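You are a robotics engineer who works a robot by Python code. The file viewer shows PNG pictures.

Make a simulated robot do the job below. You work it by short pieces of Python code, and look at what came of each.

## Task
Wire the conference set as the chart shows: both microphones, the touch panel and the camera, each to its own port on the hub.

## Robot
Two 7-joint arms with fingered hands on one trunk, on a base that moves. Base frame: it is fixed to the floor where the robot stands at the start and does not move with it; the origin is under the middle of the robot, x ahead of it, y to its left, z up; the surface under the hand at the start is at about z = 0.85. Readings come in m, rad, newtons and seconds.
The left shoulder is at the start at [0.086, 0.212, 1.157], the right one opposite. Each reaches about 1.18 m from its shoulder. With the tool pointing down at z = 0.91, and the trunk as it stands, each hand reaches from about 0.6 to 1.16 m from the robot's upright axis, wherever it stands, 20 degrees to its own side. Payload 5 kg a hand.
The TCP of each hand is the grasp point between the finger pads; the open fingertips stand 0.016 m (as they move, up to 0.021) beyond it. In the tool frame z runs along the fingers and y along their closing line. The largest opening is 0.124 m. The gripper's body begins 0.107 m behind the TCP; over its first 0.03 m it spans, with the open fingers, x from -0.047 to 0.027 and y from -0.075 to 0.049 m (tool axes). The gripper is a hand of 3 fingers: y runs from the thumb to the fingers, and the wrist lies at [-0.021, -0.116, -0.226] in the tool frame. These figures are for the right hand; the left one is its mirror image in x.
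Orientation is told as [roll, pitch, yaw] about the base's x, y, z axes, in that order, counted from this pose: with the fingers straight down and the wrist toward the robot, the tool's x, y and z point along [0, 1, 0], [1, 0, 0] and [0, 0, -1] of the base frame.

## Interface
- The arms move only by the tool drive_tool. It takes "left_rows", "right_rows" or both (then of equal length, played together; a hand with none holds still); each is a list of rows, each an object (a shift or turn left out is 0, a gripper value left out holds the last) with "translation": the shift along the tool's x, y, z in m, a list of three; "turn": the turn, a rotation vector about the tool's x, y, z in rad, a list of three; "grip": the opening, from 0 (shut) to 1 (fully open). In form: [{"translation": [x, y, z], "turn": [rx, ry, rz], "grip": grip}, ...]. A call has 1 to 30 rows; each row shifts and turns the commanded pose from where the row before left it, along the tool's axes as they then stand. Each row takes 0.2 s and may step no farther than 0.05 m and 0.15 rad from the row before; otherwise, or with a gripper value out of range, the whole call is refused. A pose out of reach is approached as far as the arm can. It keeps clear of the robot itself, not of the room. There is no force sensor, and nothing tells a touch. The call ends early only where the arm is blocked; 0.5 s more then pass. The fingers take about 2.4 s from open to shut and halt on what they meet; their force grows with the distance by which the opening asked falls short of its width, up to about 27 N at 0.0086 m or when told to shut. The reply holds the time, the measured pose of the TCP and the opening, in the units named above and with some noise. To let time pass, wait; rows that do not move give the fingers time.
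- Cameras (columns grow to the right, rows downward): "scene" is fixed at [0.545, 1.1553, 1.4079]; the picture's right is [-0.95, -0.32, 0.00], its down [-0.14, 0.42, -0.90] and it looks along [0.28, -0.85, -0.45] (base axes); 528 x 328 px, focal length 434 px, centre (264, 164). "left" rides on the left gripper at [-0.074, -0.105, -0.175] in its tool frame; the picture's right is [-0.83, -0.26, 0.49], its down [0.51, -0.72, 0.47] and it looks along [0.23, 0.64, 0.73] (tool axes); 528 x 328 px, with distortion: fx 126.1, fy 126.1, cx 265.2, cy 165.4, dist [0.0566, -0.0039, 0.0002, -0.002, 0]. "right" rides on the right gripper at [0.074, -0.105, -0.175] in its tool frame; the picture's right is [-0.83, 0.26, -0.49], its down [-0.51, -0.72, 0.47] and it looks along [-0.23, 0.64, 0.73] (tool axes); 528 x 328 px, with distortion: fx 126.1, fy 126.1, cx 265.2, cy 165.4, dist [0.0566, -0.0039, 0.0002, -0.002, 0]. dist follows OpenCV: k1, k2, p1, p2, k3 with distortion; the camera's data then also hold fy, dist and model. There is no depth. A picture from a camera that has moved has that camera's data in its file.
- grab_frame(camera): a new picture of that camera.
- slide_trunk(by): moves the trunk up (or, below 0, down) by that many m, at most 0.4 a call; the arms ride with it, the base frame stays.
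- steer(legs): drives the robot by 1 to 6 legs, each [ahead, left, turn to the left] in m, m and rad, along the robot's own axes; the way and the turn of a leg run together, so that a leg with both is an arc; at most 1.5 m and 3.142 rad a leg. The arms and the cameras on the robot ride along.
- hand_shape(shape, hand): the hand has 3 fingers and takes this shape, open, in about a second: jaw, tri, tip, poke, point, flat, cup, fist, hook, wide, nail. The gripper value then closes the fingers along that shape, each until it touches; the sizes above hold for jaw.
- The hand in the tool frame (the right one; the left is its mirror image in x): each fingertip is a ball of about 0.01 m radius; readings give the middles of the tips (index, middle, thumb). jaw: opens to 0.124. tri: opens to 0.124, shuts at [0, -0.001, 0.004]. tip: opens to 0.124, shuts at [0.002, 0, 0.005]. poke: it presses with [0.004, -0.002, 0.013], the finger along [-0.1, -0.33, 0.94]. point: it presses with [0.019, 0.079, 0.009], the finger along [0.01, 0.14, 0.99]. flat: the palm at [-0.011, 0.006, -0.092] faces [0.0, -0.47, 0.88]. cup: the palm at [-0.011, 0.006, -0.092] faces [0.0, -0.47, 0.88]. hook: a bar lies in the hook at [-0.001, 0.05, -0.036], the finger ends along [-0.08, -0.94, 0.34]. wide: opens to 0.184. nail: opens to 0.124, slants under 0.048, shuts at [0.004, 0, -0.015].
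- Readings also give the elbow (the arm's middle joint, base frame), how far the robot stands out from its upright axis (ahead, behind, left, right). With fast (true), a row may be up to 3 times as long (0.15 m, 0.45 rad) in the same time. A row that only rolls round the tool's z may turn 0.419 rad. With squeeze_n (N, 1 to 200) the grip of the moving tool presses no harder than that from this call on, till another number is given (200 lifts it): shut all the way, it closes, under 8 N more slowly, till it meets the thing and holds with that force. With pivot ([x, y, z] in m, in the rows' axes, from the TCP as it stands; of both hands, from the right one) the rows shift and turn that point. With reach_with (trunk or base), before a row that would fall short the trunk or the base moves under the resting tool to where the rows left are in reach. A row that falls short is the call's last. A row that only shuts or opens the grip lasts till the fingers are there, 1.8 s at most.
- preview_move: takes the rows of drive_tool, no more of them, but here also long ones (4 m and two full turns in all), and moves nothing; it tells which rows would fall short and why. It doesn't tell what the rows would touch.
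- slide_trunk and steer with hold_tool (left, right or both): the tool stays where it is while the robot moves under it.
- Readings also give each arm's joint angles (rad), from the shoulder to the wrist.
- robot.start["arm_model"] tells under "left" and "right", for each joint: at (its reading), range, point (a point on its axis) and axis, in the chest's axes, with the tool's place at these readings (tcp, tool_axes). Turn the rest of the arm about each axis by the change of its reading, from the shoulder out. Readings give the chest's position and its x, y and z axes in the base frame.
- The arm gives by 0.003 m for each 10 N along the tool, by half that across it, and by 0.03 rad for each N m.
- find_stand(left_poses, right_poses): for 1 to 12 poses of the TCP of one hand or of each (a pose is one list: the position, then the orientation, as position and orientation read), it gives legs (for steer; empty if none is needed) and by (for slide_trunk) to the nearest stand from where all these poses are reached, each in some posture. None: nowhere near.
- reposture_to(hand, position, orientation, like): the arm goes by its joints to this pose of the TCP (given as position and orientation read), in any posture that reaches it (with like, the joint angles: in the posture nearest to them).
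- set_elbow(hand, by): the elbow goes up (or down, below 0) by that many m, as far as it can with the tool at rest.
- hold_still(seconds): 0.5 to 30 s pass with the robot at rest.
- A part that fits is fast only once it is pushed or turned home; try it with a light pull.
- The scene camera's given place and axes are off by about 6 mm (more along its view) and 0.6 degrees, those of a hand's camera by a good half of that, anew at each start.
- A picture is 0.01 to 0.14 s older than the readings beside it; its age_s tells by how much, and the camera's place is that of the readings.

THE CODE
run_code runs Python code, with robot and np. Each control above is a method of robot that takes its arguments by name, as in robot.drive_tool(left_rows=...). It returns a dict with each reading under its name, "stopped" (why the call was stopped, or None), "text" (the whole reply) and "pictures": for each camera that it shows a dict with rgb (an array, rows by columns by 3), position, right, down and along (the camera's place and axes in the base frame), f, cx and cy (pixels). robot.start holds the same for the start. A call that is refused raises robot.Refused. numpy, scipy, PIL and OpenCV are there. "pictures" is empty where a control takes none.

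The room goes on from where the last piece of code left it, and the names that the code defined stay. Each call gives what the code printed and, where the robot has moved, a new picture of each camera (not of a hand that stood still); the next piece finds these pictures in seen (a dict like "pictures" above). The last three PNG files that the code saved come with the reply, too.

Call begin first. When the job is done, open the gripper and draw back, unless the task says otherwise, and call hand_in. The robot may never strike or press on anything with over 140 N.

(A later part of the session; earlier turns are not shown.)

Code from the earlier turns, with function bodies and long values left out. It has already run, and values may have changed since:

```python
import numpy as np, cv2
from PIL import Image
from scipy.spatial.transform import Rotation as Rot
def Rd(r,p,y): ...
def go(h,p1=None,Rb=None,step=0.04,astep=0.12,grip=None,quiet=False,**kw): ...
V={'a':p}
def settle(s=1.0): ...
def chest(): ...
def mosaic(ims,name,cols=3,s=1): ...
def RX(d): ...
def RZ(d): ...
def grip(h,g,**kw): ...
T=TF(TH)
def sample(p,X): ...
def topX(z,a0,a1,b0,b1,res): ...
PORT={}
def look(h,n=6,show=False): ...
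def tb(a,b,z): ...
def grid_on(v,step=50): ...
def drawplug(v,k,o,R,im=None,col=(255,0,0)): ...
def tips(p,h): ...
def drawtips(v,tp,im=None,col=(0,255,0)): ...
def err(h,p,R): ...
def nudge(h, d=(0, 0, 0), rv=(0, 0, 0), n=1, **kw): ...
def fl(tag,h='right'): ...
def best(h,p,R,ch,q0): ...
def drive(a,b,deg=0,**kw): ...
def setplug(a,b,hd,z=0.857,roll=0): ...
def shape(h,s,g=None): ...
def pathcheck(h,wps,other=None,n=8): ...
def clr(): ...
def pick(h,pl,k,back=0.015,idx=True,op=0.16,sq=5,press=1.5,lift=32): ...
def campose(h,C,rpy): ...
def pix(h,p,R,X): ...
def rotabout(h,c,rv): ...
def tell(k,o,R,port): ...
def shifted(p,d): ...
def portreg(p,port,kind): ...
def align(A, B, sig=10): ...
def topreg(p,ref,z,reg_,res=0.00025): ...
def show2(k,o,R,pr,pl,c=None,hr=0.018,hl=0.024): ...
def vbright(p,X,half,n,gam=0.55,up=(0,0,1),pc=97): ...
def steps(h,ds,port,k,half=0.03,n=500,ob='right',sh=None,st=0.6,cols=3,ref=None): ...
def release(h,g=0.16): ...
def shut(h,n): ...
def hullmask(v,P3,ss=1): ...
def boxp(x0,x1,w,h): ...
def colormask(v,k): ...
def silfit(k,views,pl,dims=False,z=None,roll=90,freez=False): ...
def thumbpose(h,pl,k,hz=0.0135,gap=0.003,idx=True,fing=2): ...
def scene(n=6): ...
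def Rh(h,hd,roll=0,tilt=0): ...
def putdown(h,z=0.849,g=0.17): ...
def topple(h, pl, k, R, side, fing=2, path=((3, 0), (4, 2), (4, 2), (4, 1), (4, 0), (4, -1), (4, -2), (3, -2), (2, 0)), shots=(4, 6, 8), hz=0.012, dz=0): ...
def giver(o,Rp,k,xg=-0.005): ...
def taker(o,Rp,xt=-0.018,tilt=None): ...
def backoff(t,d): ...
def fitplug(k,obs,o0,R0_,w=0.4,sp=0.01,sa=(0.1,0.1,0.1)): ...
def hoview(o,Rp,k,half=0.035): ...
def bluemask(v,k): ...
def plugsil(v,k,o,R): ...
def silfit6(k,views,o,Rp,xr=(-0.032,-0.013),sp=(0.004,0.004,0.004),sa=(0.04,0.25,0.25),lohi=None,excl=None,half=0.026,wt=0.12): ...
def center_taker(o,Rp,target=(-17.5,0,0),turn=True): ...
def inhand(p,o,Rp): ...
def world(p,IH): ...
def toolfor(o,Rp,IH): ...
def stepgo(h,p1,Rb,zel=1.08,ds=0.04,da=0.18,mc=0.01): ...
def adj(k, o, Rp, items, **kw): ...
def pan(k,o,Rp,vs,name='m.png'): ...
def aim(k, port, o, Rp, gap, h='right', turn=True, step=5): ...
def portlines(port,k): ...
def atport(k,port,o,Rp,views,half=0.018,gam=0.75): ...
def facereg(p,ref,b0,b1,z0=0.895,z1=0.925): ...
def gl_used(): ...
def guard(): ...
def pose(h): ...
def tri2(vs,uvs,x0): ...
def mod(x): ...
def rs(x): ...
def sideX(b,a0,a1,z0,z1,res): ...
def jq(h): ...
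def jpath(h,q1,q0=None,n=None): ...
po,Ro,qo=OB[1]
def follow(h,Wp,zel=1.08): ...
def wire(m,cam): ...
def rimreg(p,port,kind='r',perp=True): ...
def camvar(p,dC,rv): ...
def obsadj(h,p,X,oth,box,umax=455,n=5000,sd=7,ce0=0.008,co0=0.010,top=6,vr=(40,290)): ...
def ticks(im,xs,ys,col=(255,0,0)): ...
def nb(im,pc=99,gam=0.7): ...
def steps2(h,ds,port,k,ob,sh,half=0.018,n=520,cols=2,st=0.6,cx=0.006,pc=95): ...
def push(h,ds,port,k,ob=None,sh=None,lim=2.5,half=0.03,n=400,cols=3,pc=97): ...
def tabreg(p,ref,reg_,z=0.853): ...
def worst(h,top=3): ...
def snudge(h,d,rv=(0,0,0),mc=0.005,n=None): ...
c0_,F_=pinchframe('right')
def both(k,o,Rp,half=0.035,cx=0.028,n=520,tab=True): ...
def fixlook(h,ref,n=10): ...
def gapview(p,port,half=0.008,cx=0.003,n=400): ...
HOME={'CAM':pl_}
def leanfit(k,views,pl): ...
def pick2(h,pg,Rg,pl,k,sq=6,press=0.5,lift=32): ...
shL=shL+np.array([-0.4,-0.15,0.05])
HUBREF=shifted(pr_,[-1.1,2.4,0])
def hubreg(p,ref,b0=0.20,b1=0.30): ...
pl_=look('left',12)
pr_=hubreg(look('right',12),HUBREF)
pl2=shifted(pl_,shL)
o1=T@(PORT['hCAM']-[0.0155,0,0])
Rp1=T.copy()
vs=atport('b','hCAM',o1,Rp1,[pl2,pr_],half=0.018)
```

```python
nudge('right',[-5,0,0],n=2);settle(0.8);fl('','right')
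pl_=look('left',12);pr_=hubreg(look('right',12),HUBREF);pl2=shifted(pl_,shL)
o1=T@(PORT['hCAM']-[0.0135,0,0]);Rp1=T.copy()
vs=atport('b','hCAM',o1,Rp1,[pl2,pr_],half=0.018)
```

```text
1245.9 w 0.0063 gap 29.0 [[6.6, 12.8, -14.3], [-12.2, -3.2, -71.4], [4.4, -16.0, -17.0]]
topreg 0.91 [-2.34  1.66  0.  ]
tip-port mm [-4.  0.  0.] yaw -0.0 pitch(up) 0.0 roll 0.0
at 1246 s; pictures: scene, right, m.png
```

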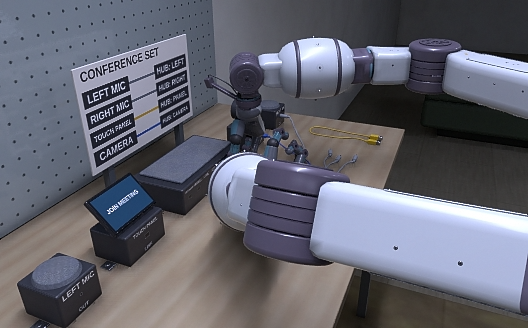

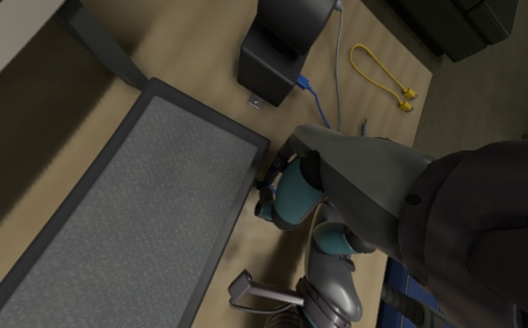

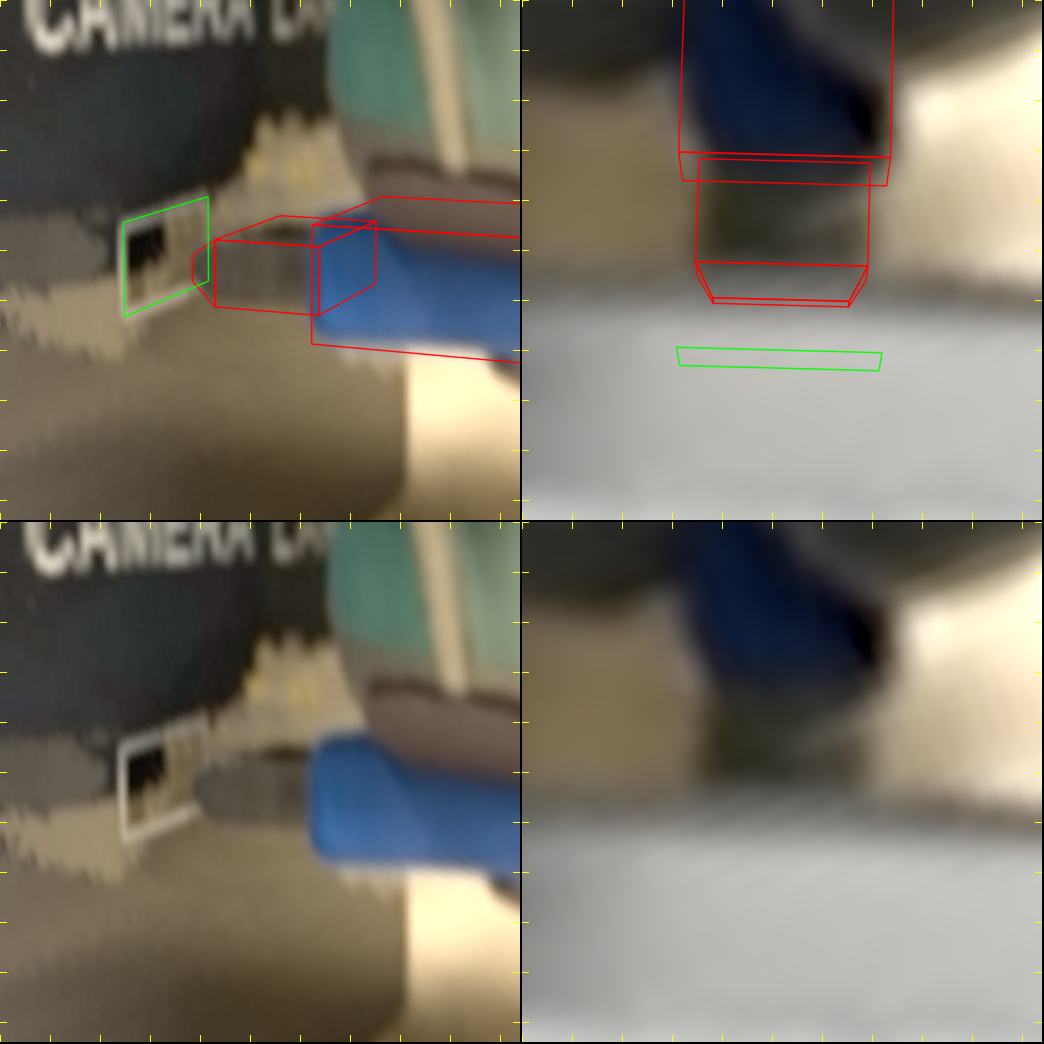

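```python
HUBREF=shifted(HUBREF,[0.4,-2.1,0])
def hubreg(p,ref,b0=0.20,b1=0.30): return topreg(p,ref,0.924,(0.945,1.02,b0,b1),res=0.00025)
o1=T@(PORT['hCAM']+[-0.0132,-0.0021,0.0]);Rp1=T@RX(5)
aim('b','hCAM',o1,Rp1,2.5);fl('','right')
pl_=look('left',12);pr_=hubreg(look('right',12),HUBREF);pl2=shifted(pl_,shL)
o1=T@(PORT['hCAM']-[0.012,0,0]);Rp1=T.copy()
vs=atport('b','hCAM',o1,Rp1,[pl2,pr_],half=0.022)
```

```text
aim [ 1.2  1.6 -0.3] [-5.  0. -0.]
 1247.9 w 0.007 gap 30.4 [[6.6, 12.8, -14.3], [-12.2, -3.2, -71.4], [4.1, -17.4, -17.1]]
topreg 0.76 [-2.82 -1.45  0.  ]
tip-port mm [-2.5  0.   0. ] yaw -0.0 pitch(up) 0.0 roll 0.0
at 1248 s; pictures: scene, right, m.png
```

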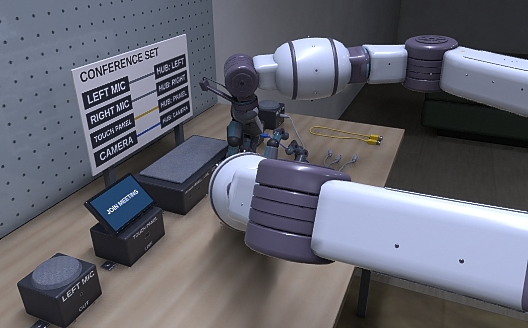

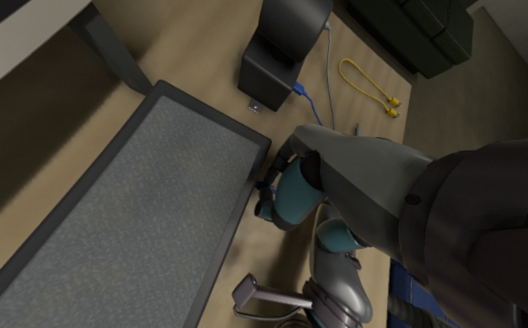

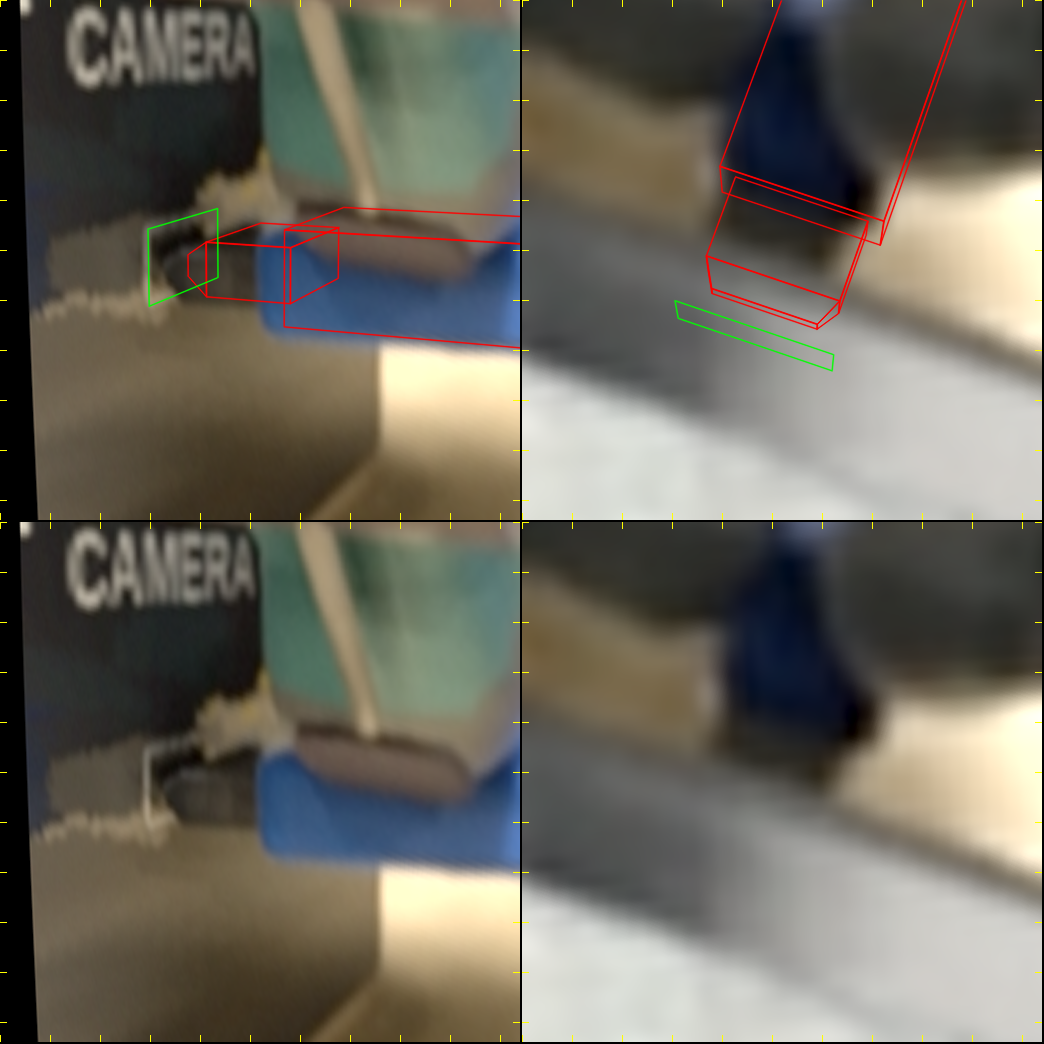

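```python
steps2('right',[[1.5,-0.2,0.7],[1.5,0,0],lambda: shut('right',12),[2,0,0]],'hCAM','b','left',shL,half=0.018,cx=0.007,st=0.5)
```

```text
[ 1.5 -0.2  0.7] lag [0.  1.1 0.1] w 0.0071 idx/thumb moved [[0.0, 0.0, 0.0], [0.0, 0.0, 0.0]] i-t [ -0.2 -26.3 -15.2]
[ 3.  -0.2  0.7] lag [-1.8  2.1 -0.6] w 0.0071 idx/thumb moved [[0.0, 0.0, 0.0], [0.0, 0.0, 0.0]] i-t [ -0.2 -26.3 -15.2]
[ 3.  -0.2  0.7] lag [-1.7  2.1 -0.7] w 0.0071 idx/thumb moved [[-0.8, 0.7, -0.1], [0.0, 0.0, 0.0]] i-t [ -1.  -25.7 -15.3]
[ 5.  -0.2  0.7] lag [-1.8  2.4  1.6] w 0.0071 idx/thumb moved [[-0.8, 0.7, -0.1], [0.0, 0.0, 0.0]] i-t [ -1.  -25.7 -15.3]
at 1255 s; pictures: scene, m.png
```

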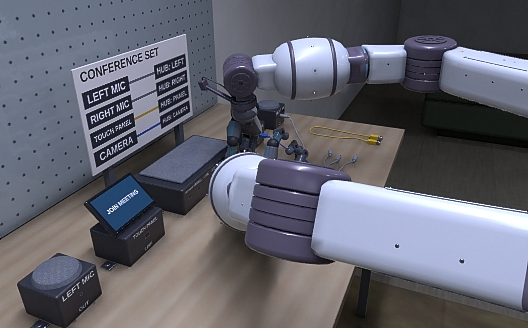

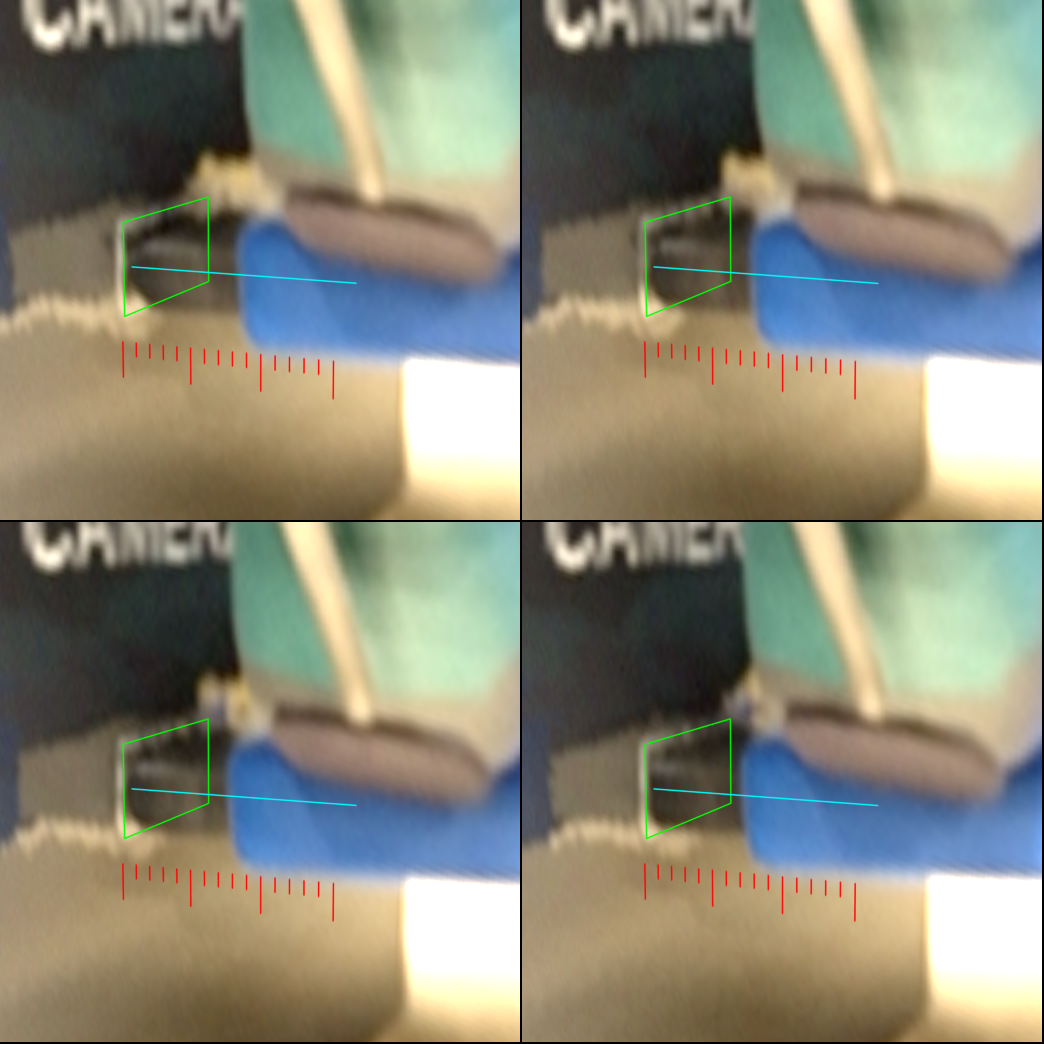

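```python
steps2('right',[[0.5,-1.2,0.6],[1.5,0,0],[1.5,0,0]],'hCAM','b','left',shL,half=0.018,cx=0.007,st=0.5,cols=3,n=420)
```

```text
[ 0.5 -1.2  0.6] lag [-0.6 -0.8 -1.6] w 0.0068 idx/thumb moved [[0.0, 0.0, 0.0], [-1.4, 0.7, -1.0]] i-t [  0.5 -26.4 -14.3]
[ 2.  -1.2  0.6] lag [-1.4 -0.3 -0.6] w 0.0067 idx/thumb moved [[0.0, 0.0, 0.0], [-1.4, 0.7, -1.0]] i-t [  0.4 -26.4 -14.3]
[ 3.5 -1.2  0.6] lag [-0.9  0.3 -1.3] w 0.0064 idx/thumb moved [[0.6, -0.1, 0.6], [-2.0, 0.5, -1.0]] i-t [  1.6 -26.3 -13.6]
at 1259 s; pictures: scene, m.png
```

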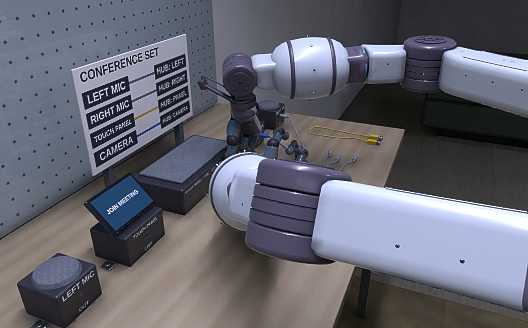

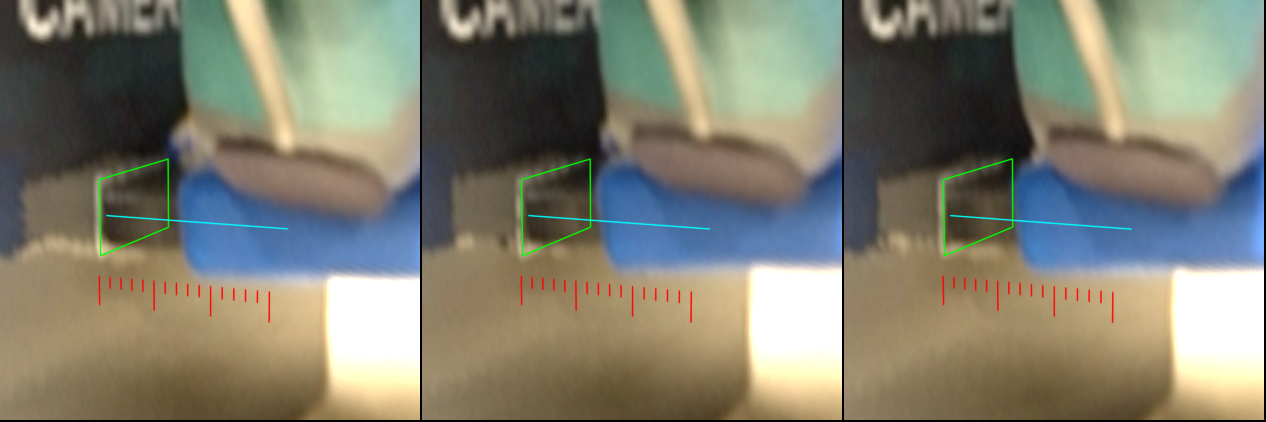

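```python
pr_=hubreg(look('right',12),HUBREF);pl2=shifted(look('left',10),shL);X=T@PORT['hCAM']
o1=X-T@[0.0067,0,0];tp=tips(pr_,'right');print(((tp-o1)@T*1000)[[0,2]].round(1))
vs=[vbright(p,o1-T@[0.012,0,0],0.028,560,0.65,pc=97) for p in (pl2,pr_)]
mosaic([grid_on(drawplug(v,'b',o1,T)) for v in vs]+vs,'m.png',2)
```

```text
topreg 0.60 [-2.53 -0.62  0.  ]
[[-10.6 -15.6   2.7]
 [-12.2  10.7  16.3]]
at 1259 s; pictures: m.png
```

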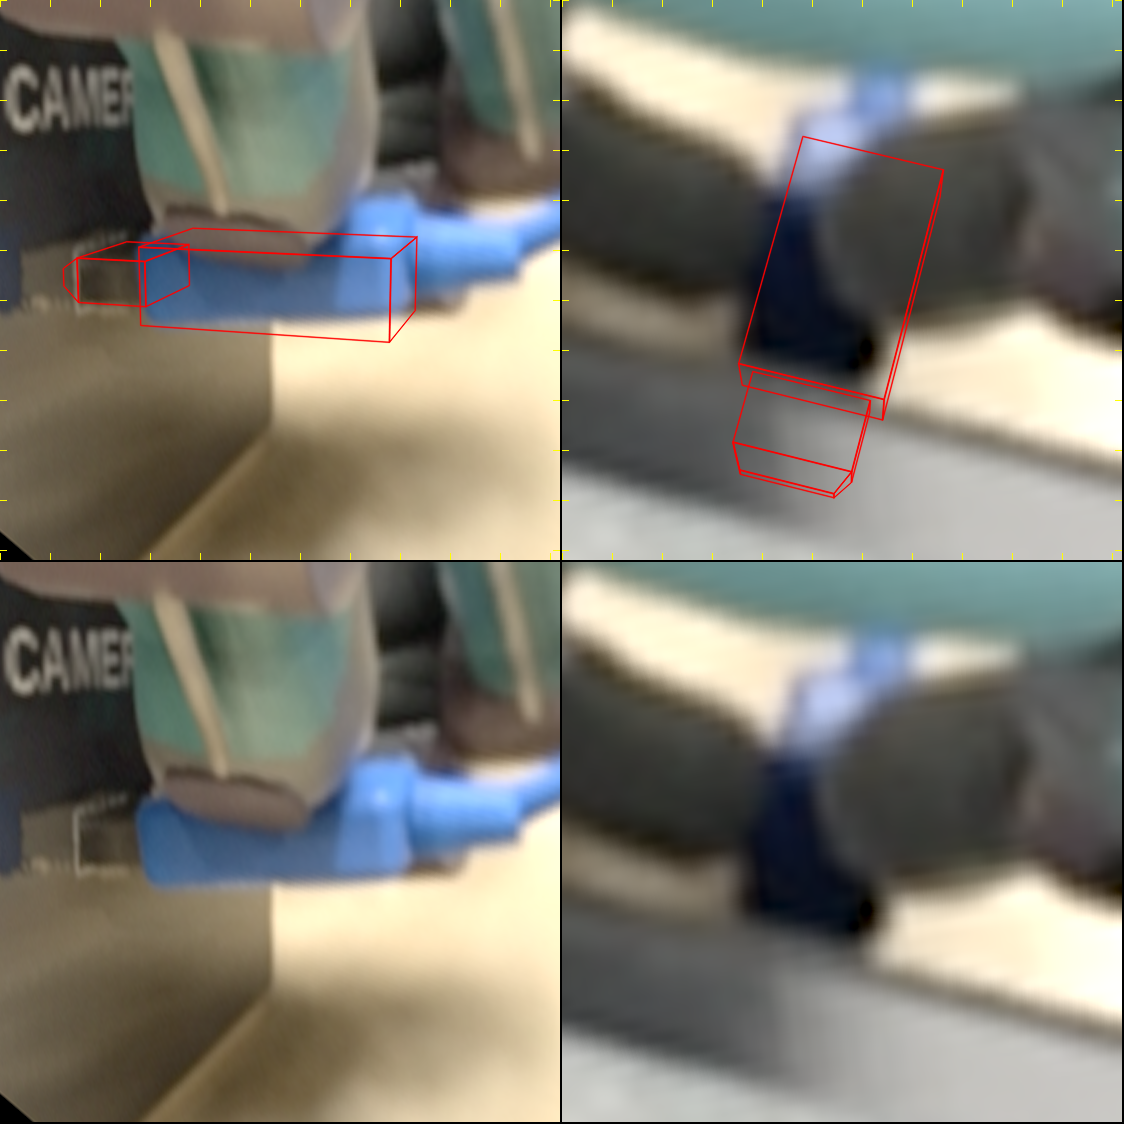

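```python
def swing(h,c,rv,d=(0,0,0),n=2):
    p,R=pose(h);Q=Rot.from_rotvec(T@np.radians(rv)).as_matrix();dd=(c+Q@(p-c)-p)@T*1000+np.array(d);print('swing',dd.round(1));nudge(h,dd,rv,n=n)
steps2('right',[lambda: swing('right',X,[4,-6,-2],[0.5,0,0]),lambda: shut('right',16),[1.5,0,0],[1.5,0,0]],'hCAM','b','left',shL,half=0.026,cx=0.016,st=0.5)
```

```text
swing [ 1.3  1.2 -2. ]
[0. 0. 0.] lag [ 0.6  0.7 -1.8] w 0.0063 idx/thumb moved [[0.0, 0.0, 0.0], [0.0, 0.0, 0.0]] i-t [  2.1 -25.4 -15.1]
[0. 0. 0.] lag [ 0.7  0.8 -1.8] w 0.0062 idx/thumb moved [[0.0, 0.0, 0.0], [-0.4, -1.1, 0.5]] i-t [  2.6 -24.3 -15.7]
[1.5 0.  0. ] lag [ 0.1  1.3 -2.7] w 0.0062 idx/thumb moved [[0.0, 0.0, 0.0], [1.3, -2.0, -0.8]] i-t [  1.  -23.4 -14.4]
[3. 0. 0.] lag [-0.9  1.3 -2.4] w 0.0061 idx/thumb moved [[0.0, 0.0, 0.0], [1.3, -1.9, -0.8]] i-t [  1.1 -23.4 -14.4]
at 1266 s; pictures: scene, right, m.png
```

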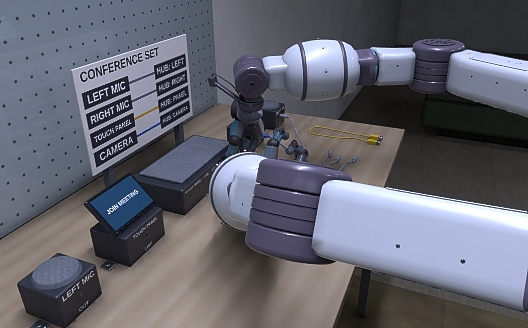

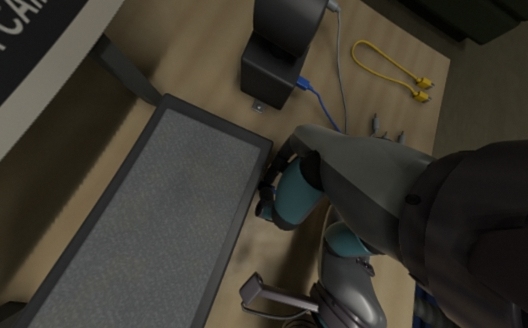

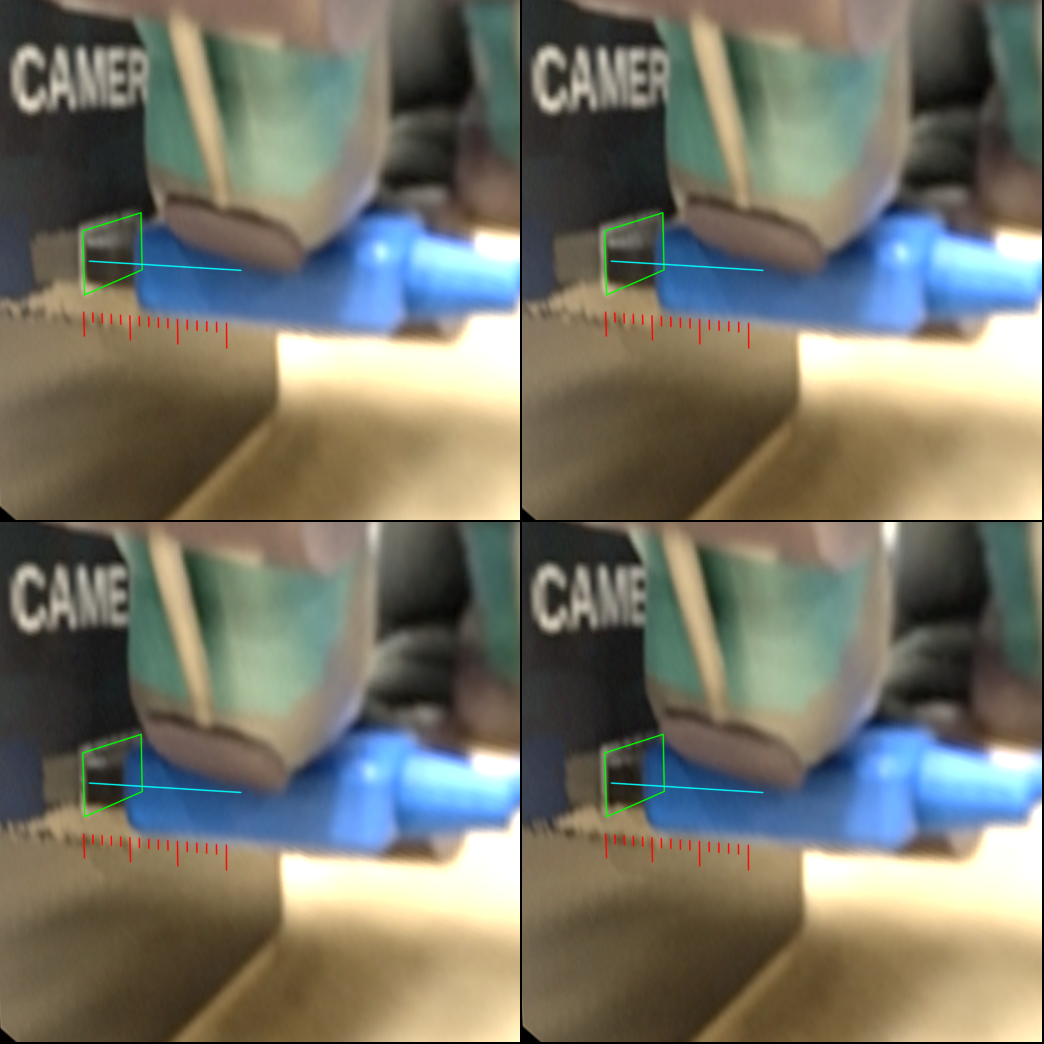

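```python
nudge('right',[-1.2,0,0]);settle(0.5);release('right',0.20);fl('','right')
pA,RA=pose('right');d_=(-RA[:,2]*0.02)@T*1000+[-4,0,0];snudge('right',d_,mc=-0.02);snudge('right',[-20,0,30],mc=-0.02);settle(0.5)
shape('right','tip',0.15)
Rn=Rh('right',0,0,0)@F_.T;pn=T@(PORT['hCAM']+[-0.0043-0.0245-0.0095,-0.001,0.001])-Rn@c0_
print(pathcheck('right',[(pn+[0,0,0.045],Rn),(pn,Rn)]))
pl2=shifted(look('left',10),shL)
mosaic([grid_on(drawplug(vbright(pl2,X-T@[0.02,0,0],0.03,700,0.7,pc=97),'b',X-T@[0.0043,0,0],T))],'m.png',1)
```

```text
1270.9 w 0.0257 gap 45.8 [[5.0, 22.9, -14.4], [-13.1, -4.7, -57.5], [3.2, -22.8, -16.0]]
tip 1278.3 w 0.0201 gap 39.3 [[1.2, 19.2, 4.9], [-14.4, -3.8, -56.7], [0.4, -20.1, 4.0]]
path hand/arm/other/err [[0.018, 0.144, 0.027, 0.0], [0.016, 0.101, 0.035, 0.0]]
[[0.0182 0.1437 0.0267 0.    ]
 [0.0161 0.1011 0.0346 0.    ]]
at 1278 s; pictures: scene, right, m.png
```

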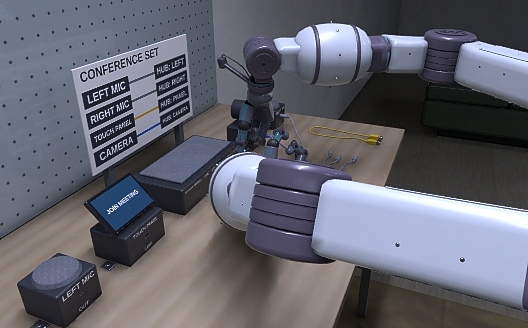

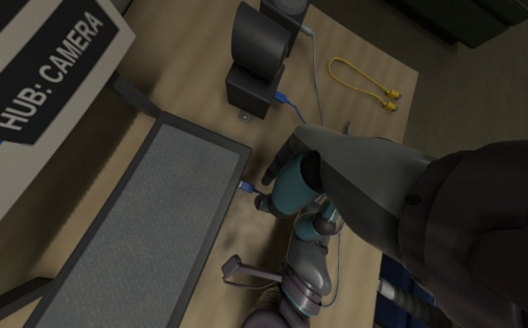

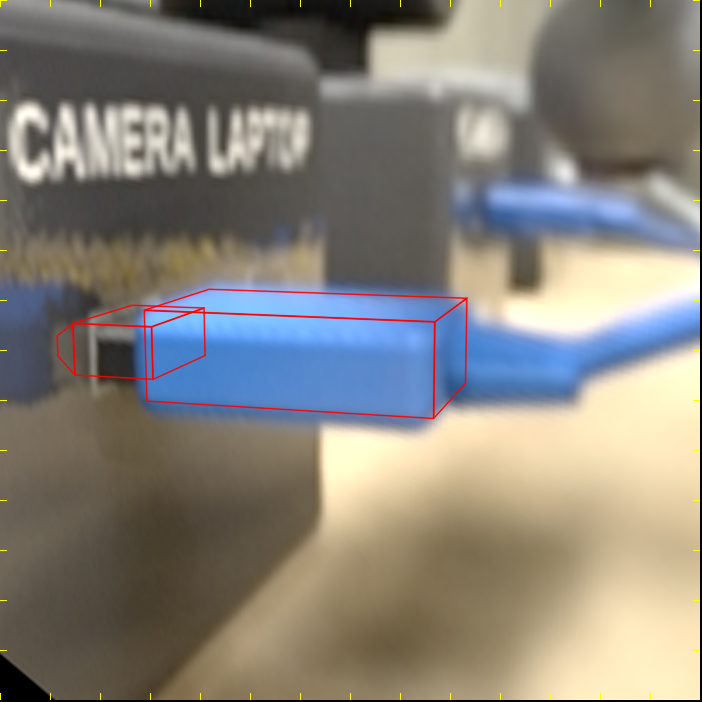

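```python
stepgo('right',pn+[0,0,0.045],Rn,zel=1.14,mc=0.005);go('right',pn+[0,0,0.014],Rn,step=0.01,quiet=True);settle(1.0);print(err('right',pn,Rn));clr()
def both2(k,o,Rp,h='right',regf=None,half=0.035,cx=0.028,n=520):
    ob='left' if h=='right' else 'right'
    po_=shifted(look(ob,10),shL);ph_=look(h,10)
    if regf: ph_=regf(ph_)
    tp=tips(ph_,h);print('tips-plug',(((tp-o)@Rp)[[0,2]]*1000).round(1).tolist())
    vs=[vbright(p,o-Rp[:,0]*cx,half,n,0.7,pc=97) for p in (po_,ph_)]
    mosaic([grid_on(drawtips(v,tp,drawplug(v,k,o,Rp))) for v in vs],'m.png',2);return po_,ph_,vs
oP=X-T@[0.0038,0,0];RP=T.copy()
pl2,pr_,vs=both2('b',oP,RP,n=600)
```

```text
right [0.9302 0.1974 0.9393] [  0.   -2.3 -98.6] w 0.0203 elb [0.5393 0.1237 1.2215] q [2.295, 0.564, -1.862, 1.248, 1.241, -1.869, 2.243]
(array([-1.4,  1.1, 13.5]), array([-0.11,  0.08,  0.01]))
clear env L 0.010/0.026 R 0.018/0.114  LR 0.039
tips-plug [[-37.5, -19.5, 15.0], [-35.6, 19.8, 13.9]]
at 1287 s; pictures: scene, right, m.png
```

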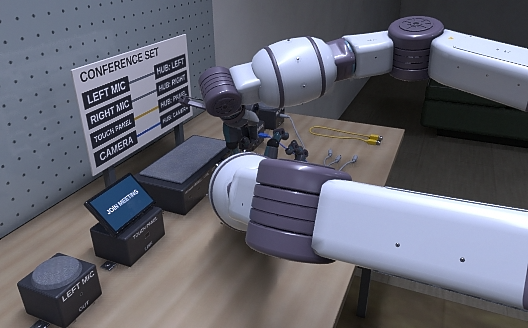

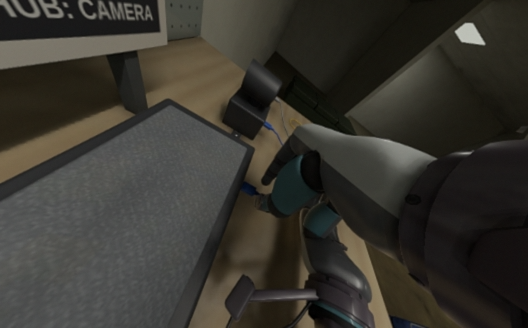

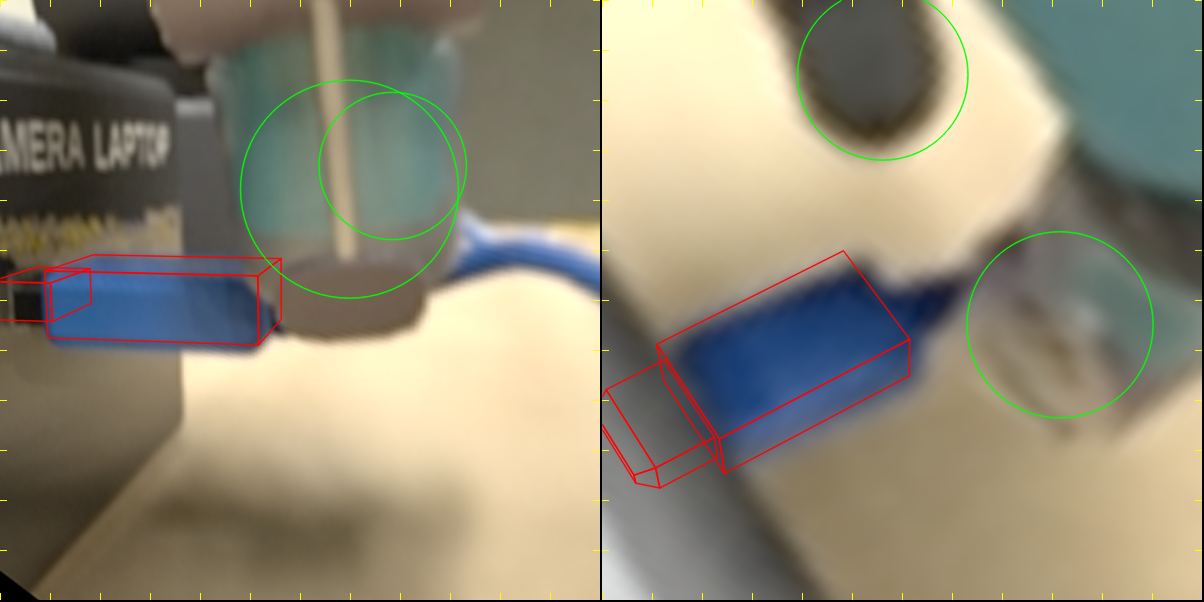

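```python
nudge('right',[1.0,2.2,-14],n=4);settle(1.0)
grip('right',0.0,squeeze_n=6);settle(1.0);fl('','right')
pl2,pr_,vs=both2('b',oP,RP,n=500);Image.open('m.png').save('m0.png')
steps2('right',[[2.5,0,0],[2.5,0,0],[2,0,0],[2,0,0]],'hCAM','b','left',shL,half=0.024,cx=0.014,st=0.5)
```

```text
1291.7 w 0.0 gap 23.0 [[2.4, 9.0, 5.9], [-12.9, -3.9, -67.6], [0.4, -13.8, 3.9]]
tips-plug [[-33.6, -10.2, -0.3], [-34.0, 12.8, 0.6]]
[2.5 0.  0. ] lag [-1.7 -0.3  0.2] w 0.0 idx/thumb moved [[0.0, 0.0, 0.0], [-1.4, -1.4, -0.0]] i-t [  1.8 -21.6  -0.8]
[5. 0. 0.] lag [-1.9 -0.7 -0.7] w 0.0 idx/thumb moved [[0.0, 0.0, 0.0], [-2.5, -1.3, 1.6]] i-t [  2.8 -21.6  -2.4]
[7. 0. 0.] lag [-2.3 -1.   0.2] w 0.0 idx/thumb moved [[0.0, 0.0, 0.0], [-2.5, -1.3, 1.6]] i-t [  2.8 -21.6  -2.4]
[9. 0. 0.] lag [-2.9 -0.3  0.1] w 0.0 idx/thumb moved [[1.2, -1.1, 0.4], [-2.5, -1.3, 1.6]] i-t [  4.  -22.7  -2. ]
at 1298 s; pictures: scene, right, m0.png, m.png
```

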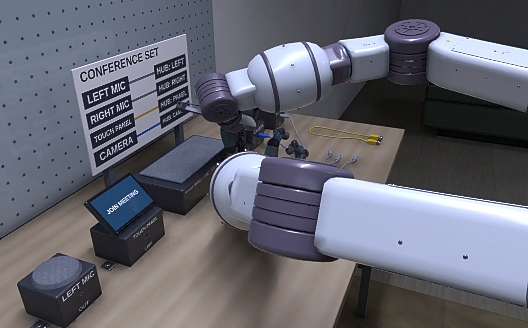

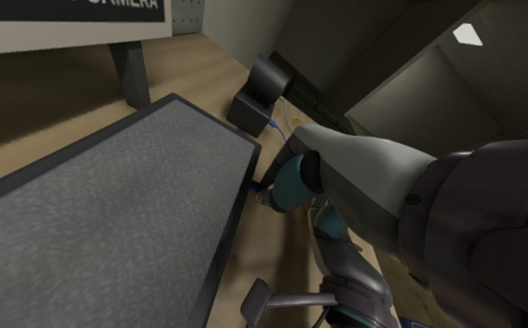

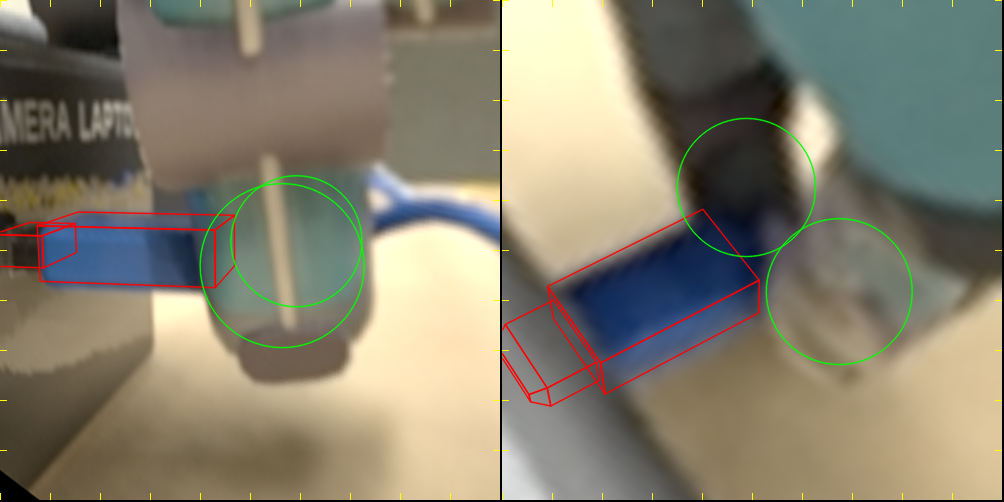

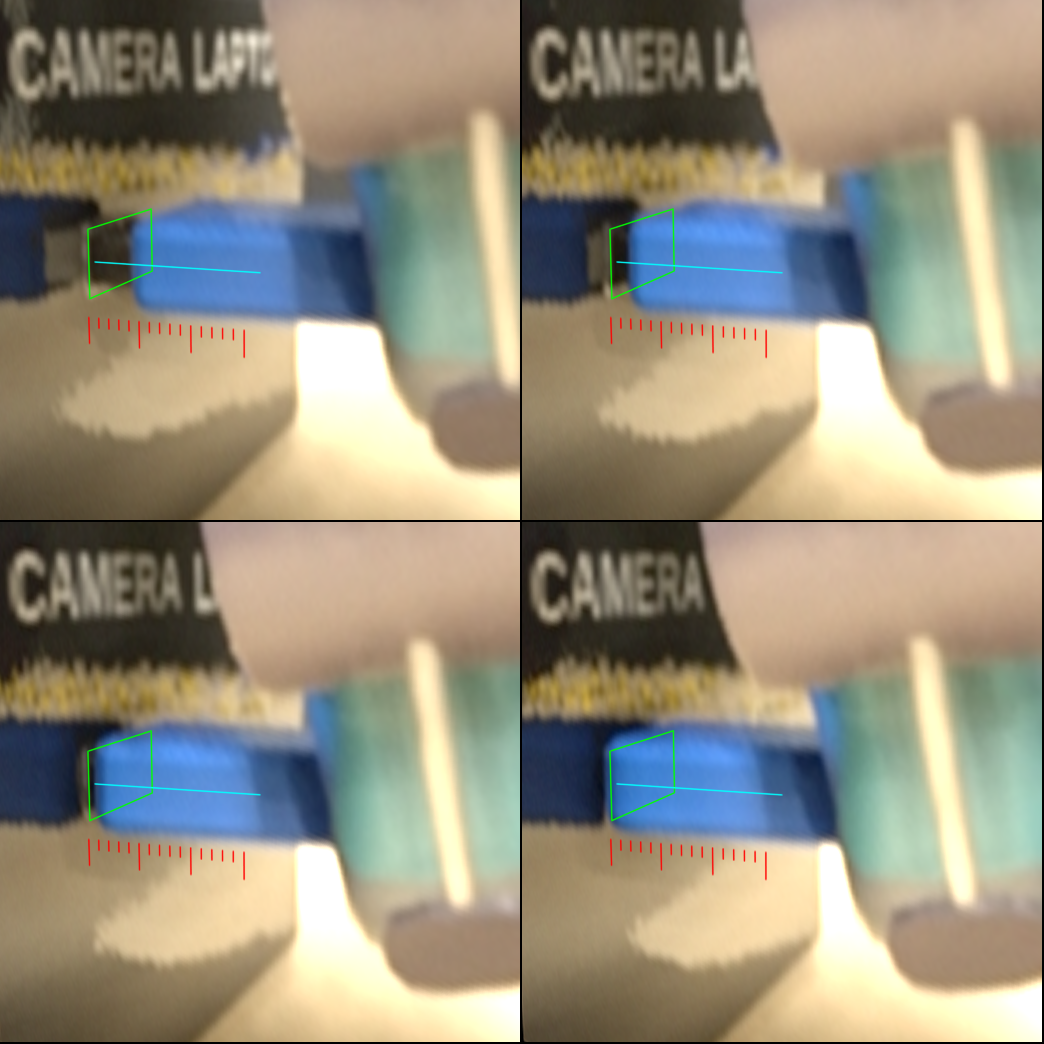

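```python
FX=V['last'];ims=[gapview(fixlook('left',FX),'hCAM')]
a0=np.mean([(settle(0.5),pose('right')[0])[1] for i in range(3)],0)
nudge('right',[2.5,0,0]);a1=np.mean([(settle(0.5),pose('right')[0])[1] for i in range(3)],0);print((a1-a0)@T*1000);fl('','right')
ims.append(gapview(fixlook('left',FX),'hCAM'))
nudge('right',[-8,0,0],n=3);settle(0.5);release('right',0.17)
snudge('right',[-2,0,15],mc=-0.02);snudge('right',[0,0,50]);settle(0.8)
p_=fixlook('left',FX);ims.append(gapview(p_,'hCAM'));HOME['hCAM']=p_
ims.append(vbright(p_,X-T@[0.018,0,0],0.03,400,0.7,pc=97)['rgb']);ims.append(gapview(HOME['CAM'],'CAM'))
mosaic(ims,'m.png',3);clr()
```

```text
[ 0.0166 -0.1993  0.2   ]
 1301.5 w 0.0 gap 23.1 [[3.7, 10.0, 5.5], [-13.2, -3.6, -71.7], [-2.0, -12.2, 2.4]]
clear env L 0.011/0.026 R 0.025/0.162  LR 0.049
at 1311 s; pictures: scene, right, m.png
```

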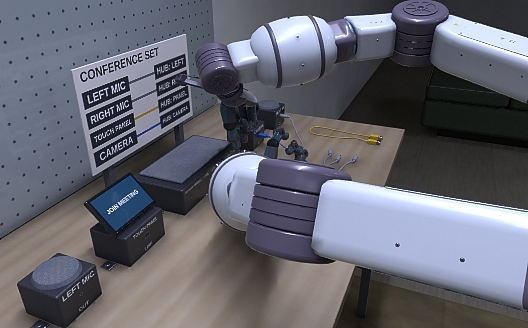

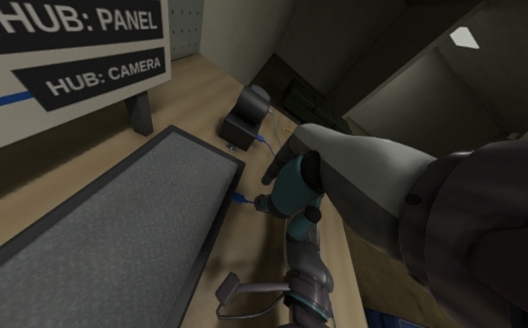

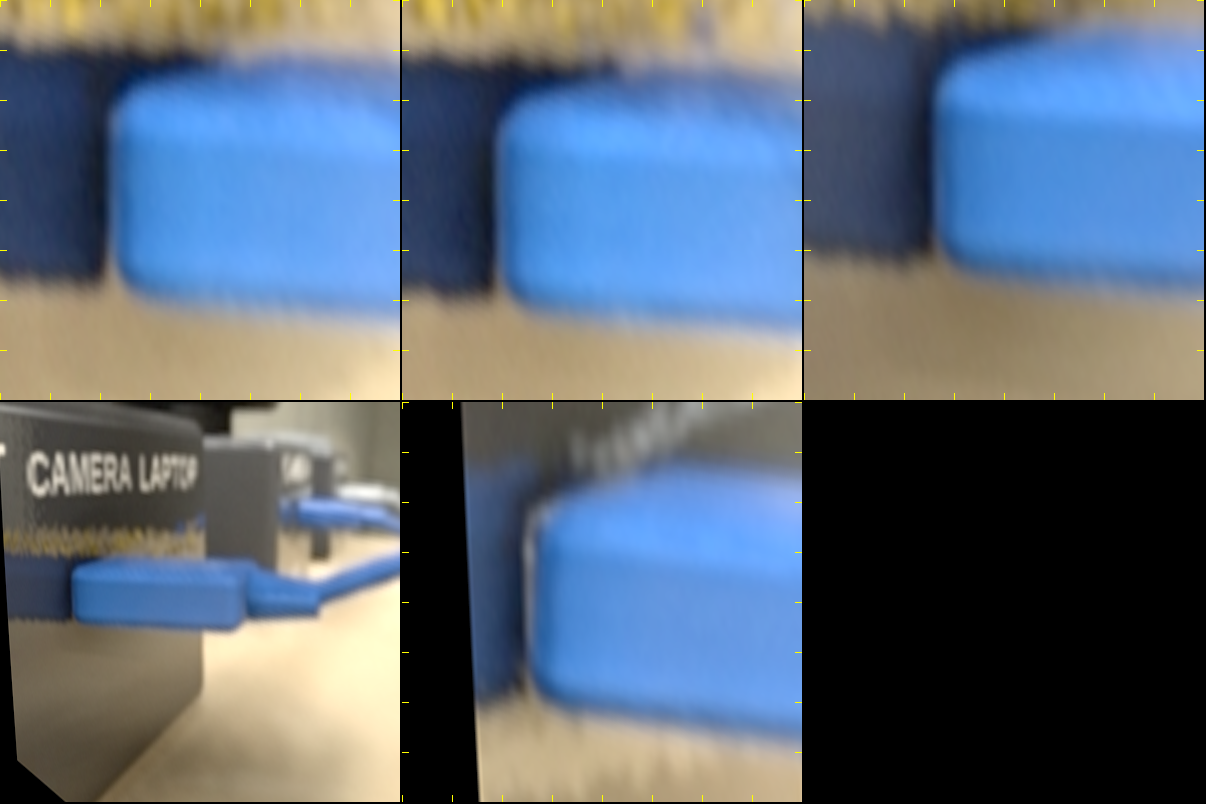

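```python
pA,RA=pose('right');stepgo('right',pA+T@[-0.04,-0.08,0.11],T@RZ(40)@T.T@RA,zel=1.15)
snudge('left',[-25,10,10]);settle(0.5)
pL,RL=pose('left');ok=stepgo('left',pL+T@[-0.04,0.08,0.05],Ro,zel=1.1,mc=0.008) and stepgo('left',tb(0.70,0.62,1.08),Ro,zel=1.15)
Rdn=T@Rd(0,0,-30);e_,mg,qs,el=best('left',tb(0.72,0.78,1.08),Rdn,chest(),[2.601, 1.038, -1.81, 1.99, 1.742, -0.986, 0.173]);print(e_,mg,qs.round(2))
Wp,c_=jpath('left',qs)
if ok and c_[:3].min()>0.05: follow('left',Wp)
clr()
```

```text
right [0.8844 0.124  1.0678] [  0.1  -3.2 -58.9] w 0.0202 elb [0.4147 0.0031 1.2786] q [2.529, 0.895, -1.878, 1.611, 1.114, -1.599, 1.607]
left [0.7556 0.2287 1.0264] [ 142.4   51.1 -138.6] w 0.0194 elb [0.6557 0.8474 1.2069] q [2.281, 0.241, -2.096, 1.511, -2.473, -0.726, 1.307]
left [0.7465 0.5587 1.0797] [ 142.3   50.9 -138.9] w 0.0194 elb [0.5386 1.1012 1.2766] q [2.562, 0.803, -2.353, 1.82, -2.693, -1.021, 1.403]
1.196976696531116e-06 0.4629270525015583 [ 2.17  1.02 -1.26  2.05  1.42 -1.3   0.53]
jpath n 17 min hand/arm/other/|q6| [0.155 0.17  0.264 1.037]
left [0.7857 0.716  1.0807] [  0.6   0.2 -34.7] w 0.0194 elb [0.4868 1.1704 1.2019] q [2.267, 1.028, -1.396, 2.044, 1.435, -1.239, 0.541]
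clear env L 0.211/0.313 R 0.125/0.279  LR 0.395
at 1349 s; pictures: scene, right, left
```

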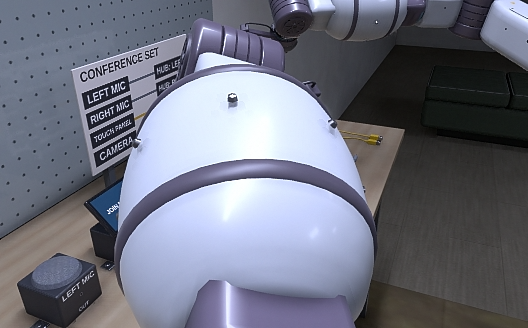

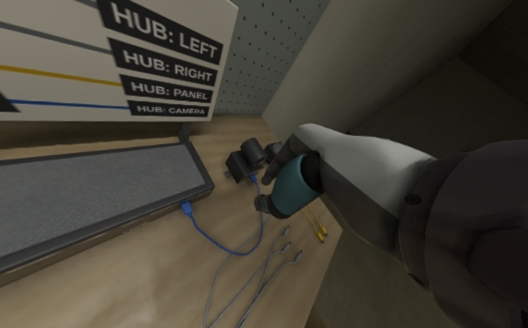

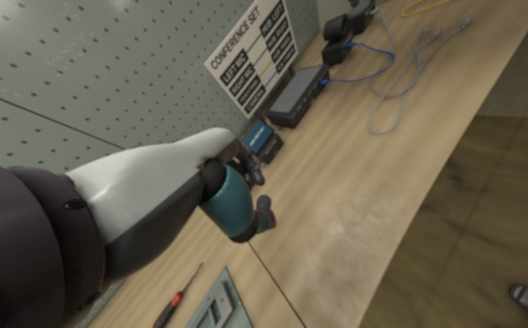

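```python
pA,RA=pose('right');stepgo('right',tb(0.78,0.30,1.10),T@RZ(60)@Rd(0,0,-90),zel=1.15)
drive(0.027,0.02);clr()
ims=[]
for bb in (0.16,0.34):
    stepgo('left',tb(0.72,bb,0.96),T@Rd(0,0,0),zel=1.12)
    p=look('left',8);V['t%.2f'%bb]=p;print(p['position']@T)
    ims.append(nb(sample(p,topX(0.855,0.60,0.86,0.0,0.48,0.0004)),99,0.9))
mosaic(ims,'m.png',1)
```

```text
right [0.8047 0.2316 1.1016] [  0.1   0.2 -34.7] w 0.0202 elb [ 0.3754 -0.0191  1.2827] q [2.601, 0.988, -1.784, 1.915, 1.232, -1.55, 1.408]
base [ 0.0296  0.0183 -0.1632] [0.0979, 0.0106, 1.1679]
clear env L 0.211/0.309 R 0.236/0.385  LR 0.304
left [0.7304 0.1001 0.9604] [ 0.1  0.2 -5. ] w 0.0194 elb [0.4767 0.5546 1.1632] q [2.161, 0.925, -1.529, 2.171, 1.004, -1.414, 1.281]
[0.6207 0.0885 1.1314]
left [0.7416 0.2794 0.9612] [ 0.1 -0.1 -4.6] w 0.0194 elb [0.3465 0.6498 1.1635] q [2.121, 1.271, -1.494, 2.142, 1.086, -1.225, 0.956]
[0.6174 0.2672 1.1321]
at 1370 s; pictures: scene, right, left, m.png
```

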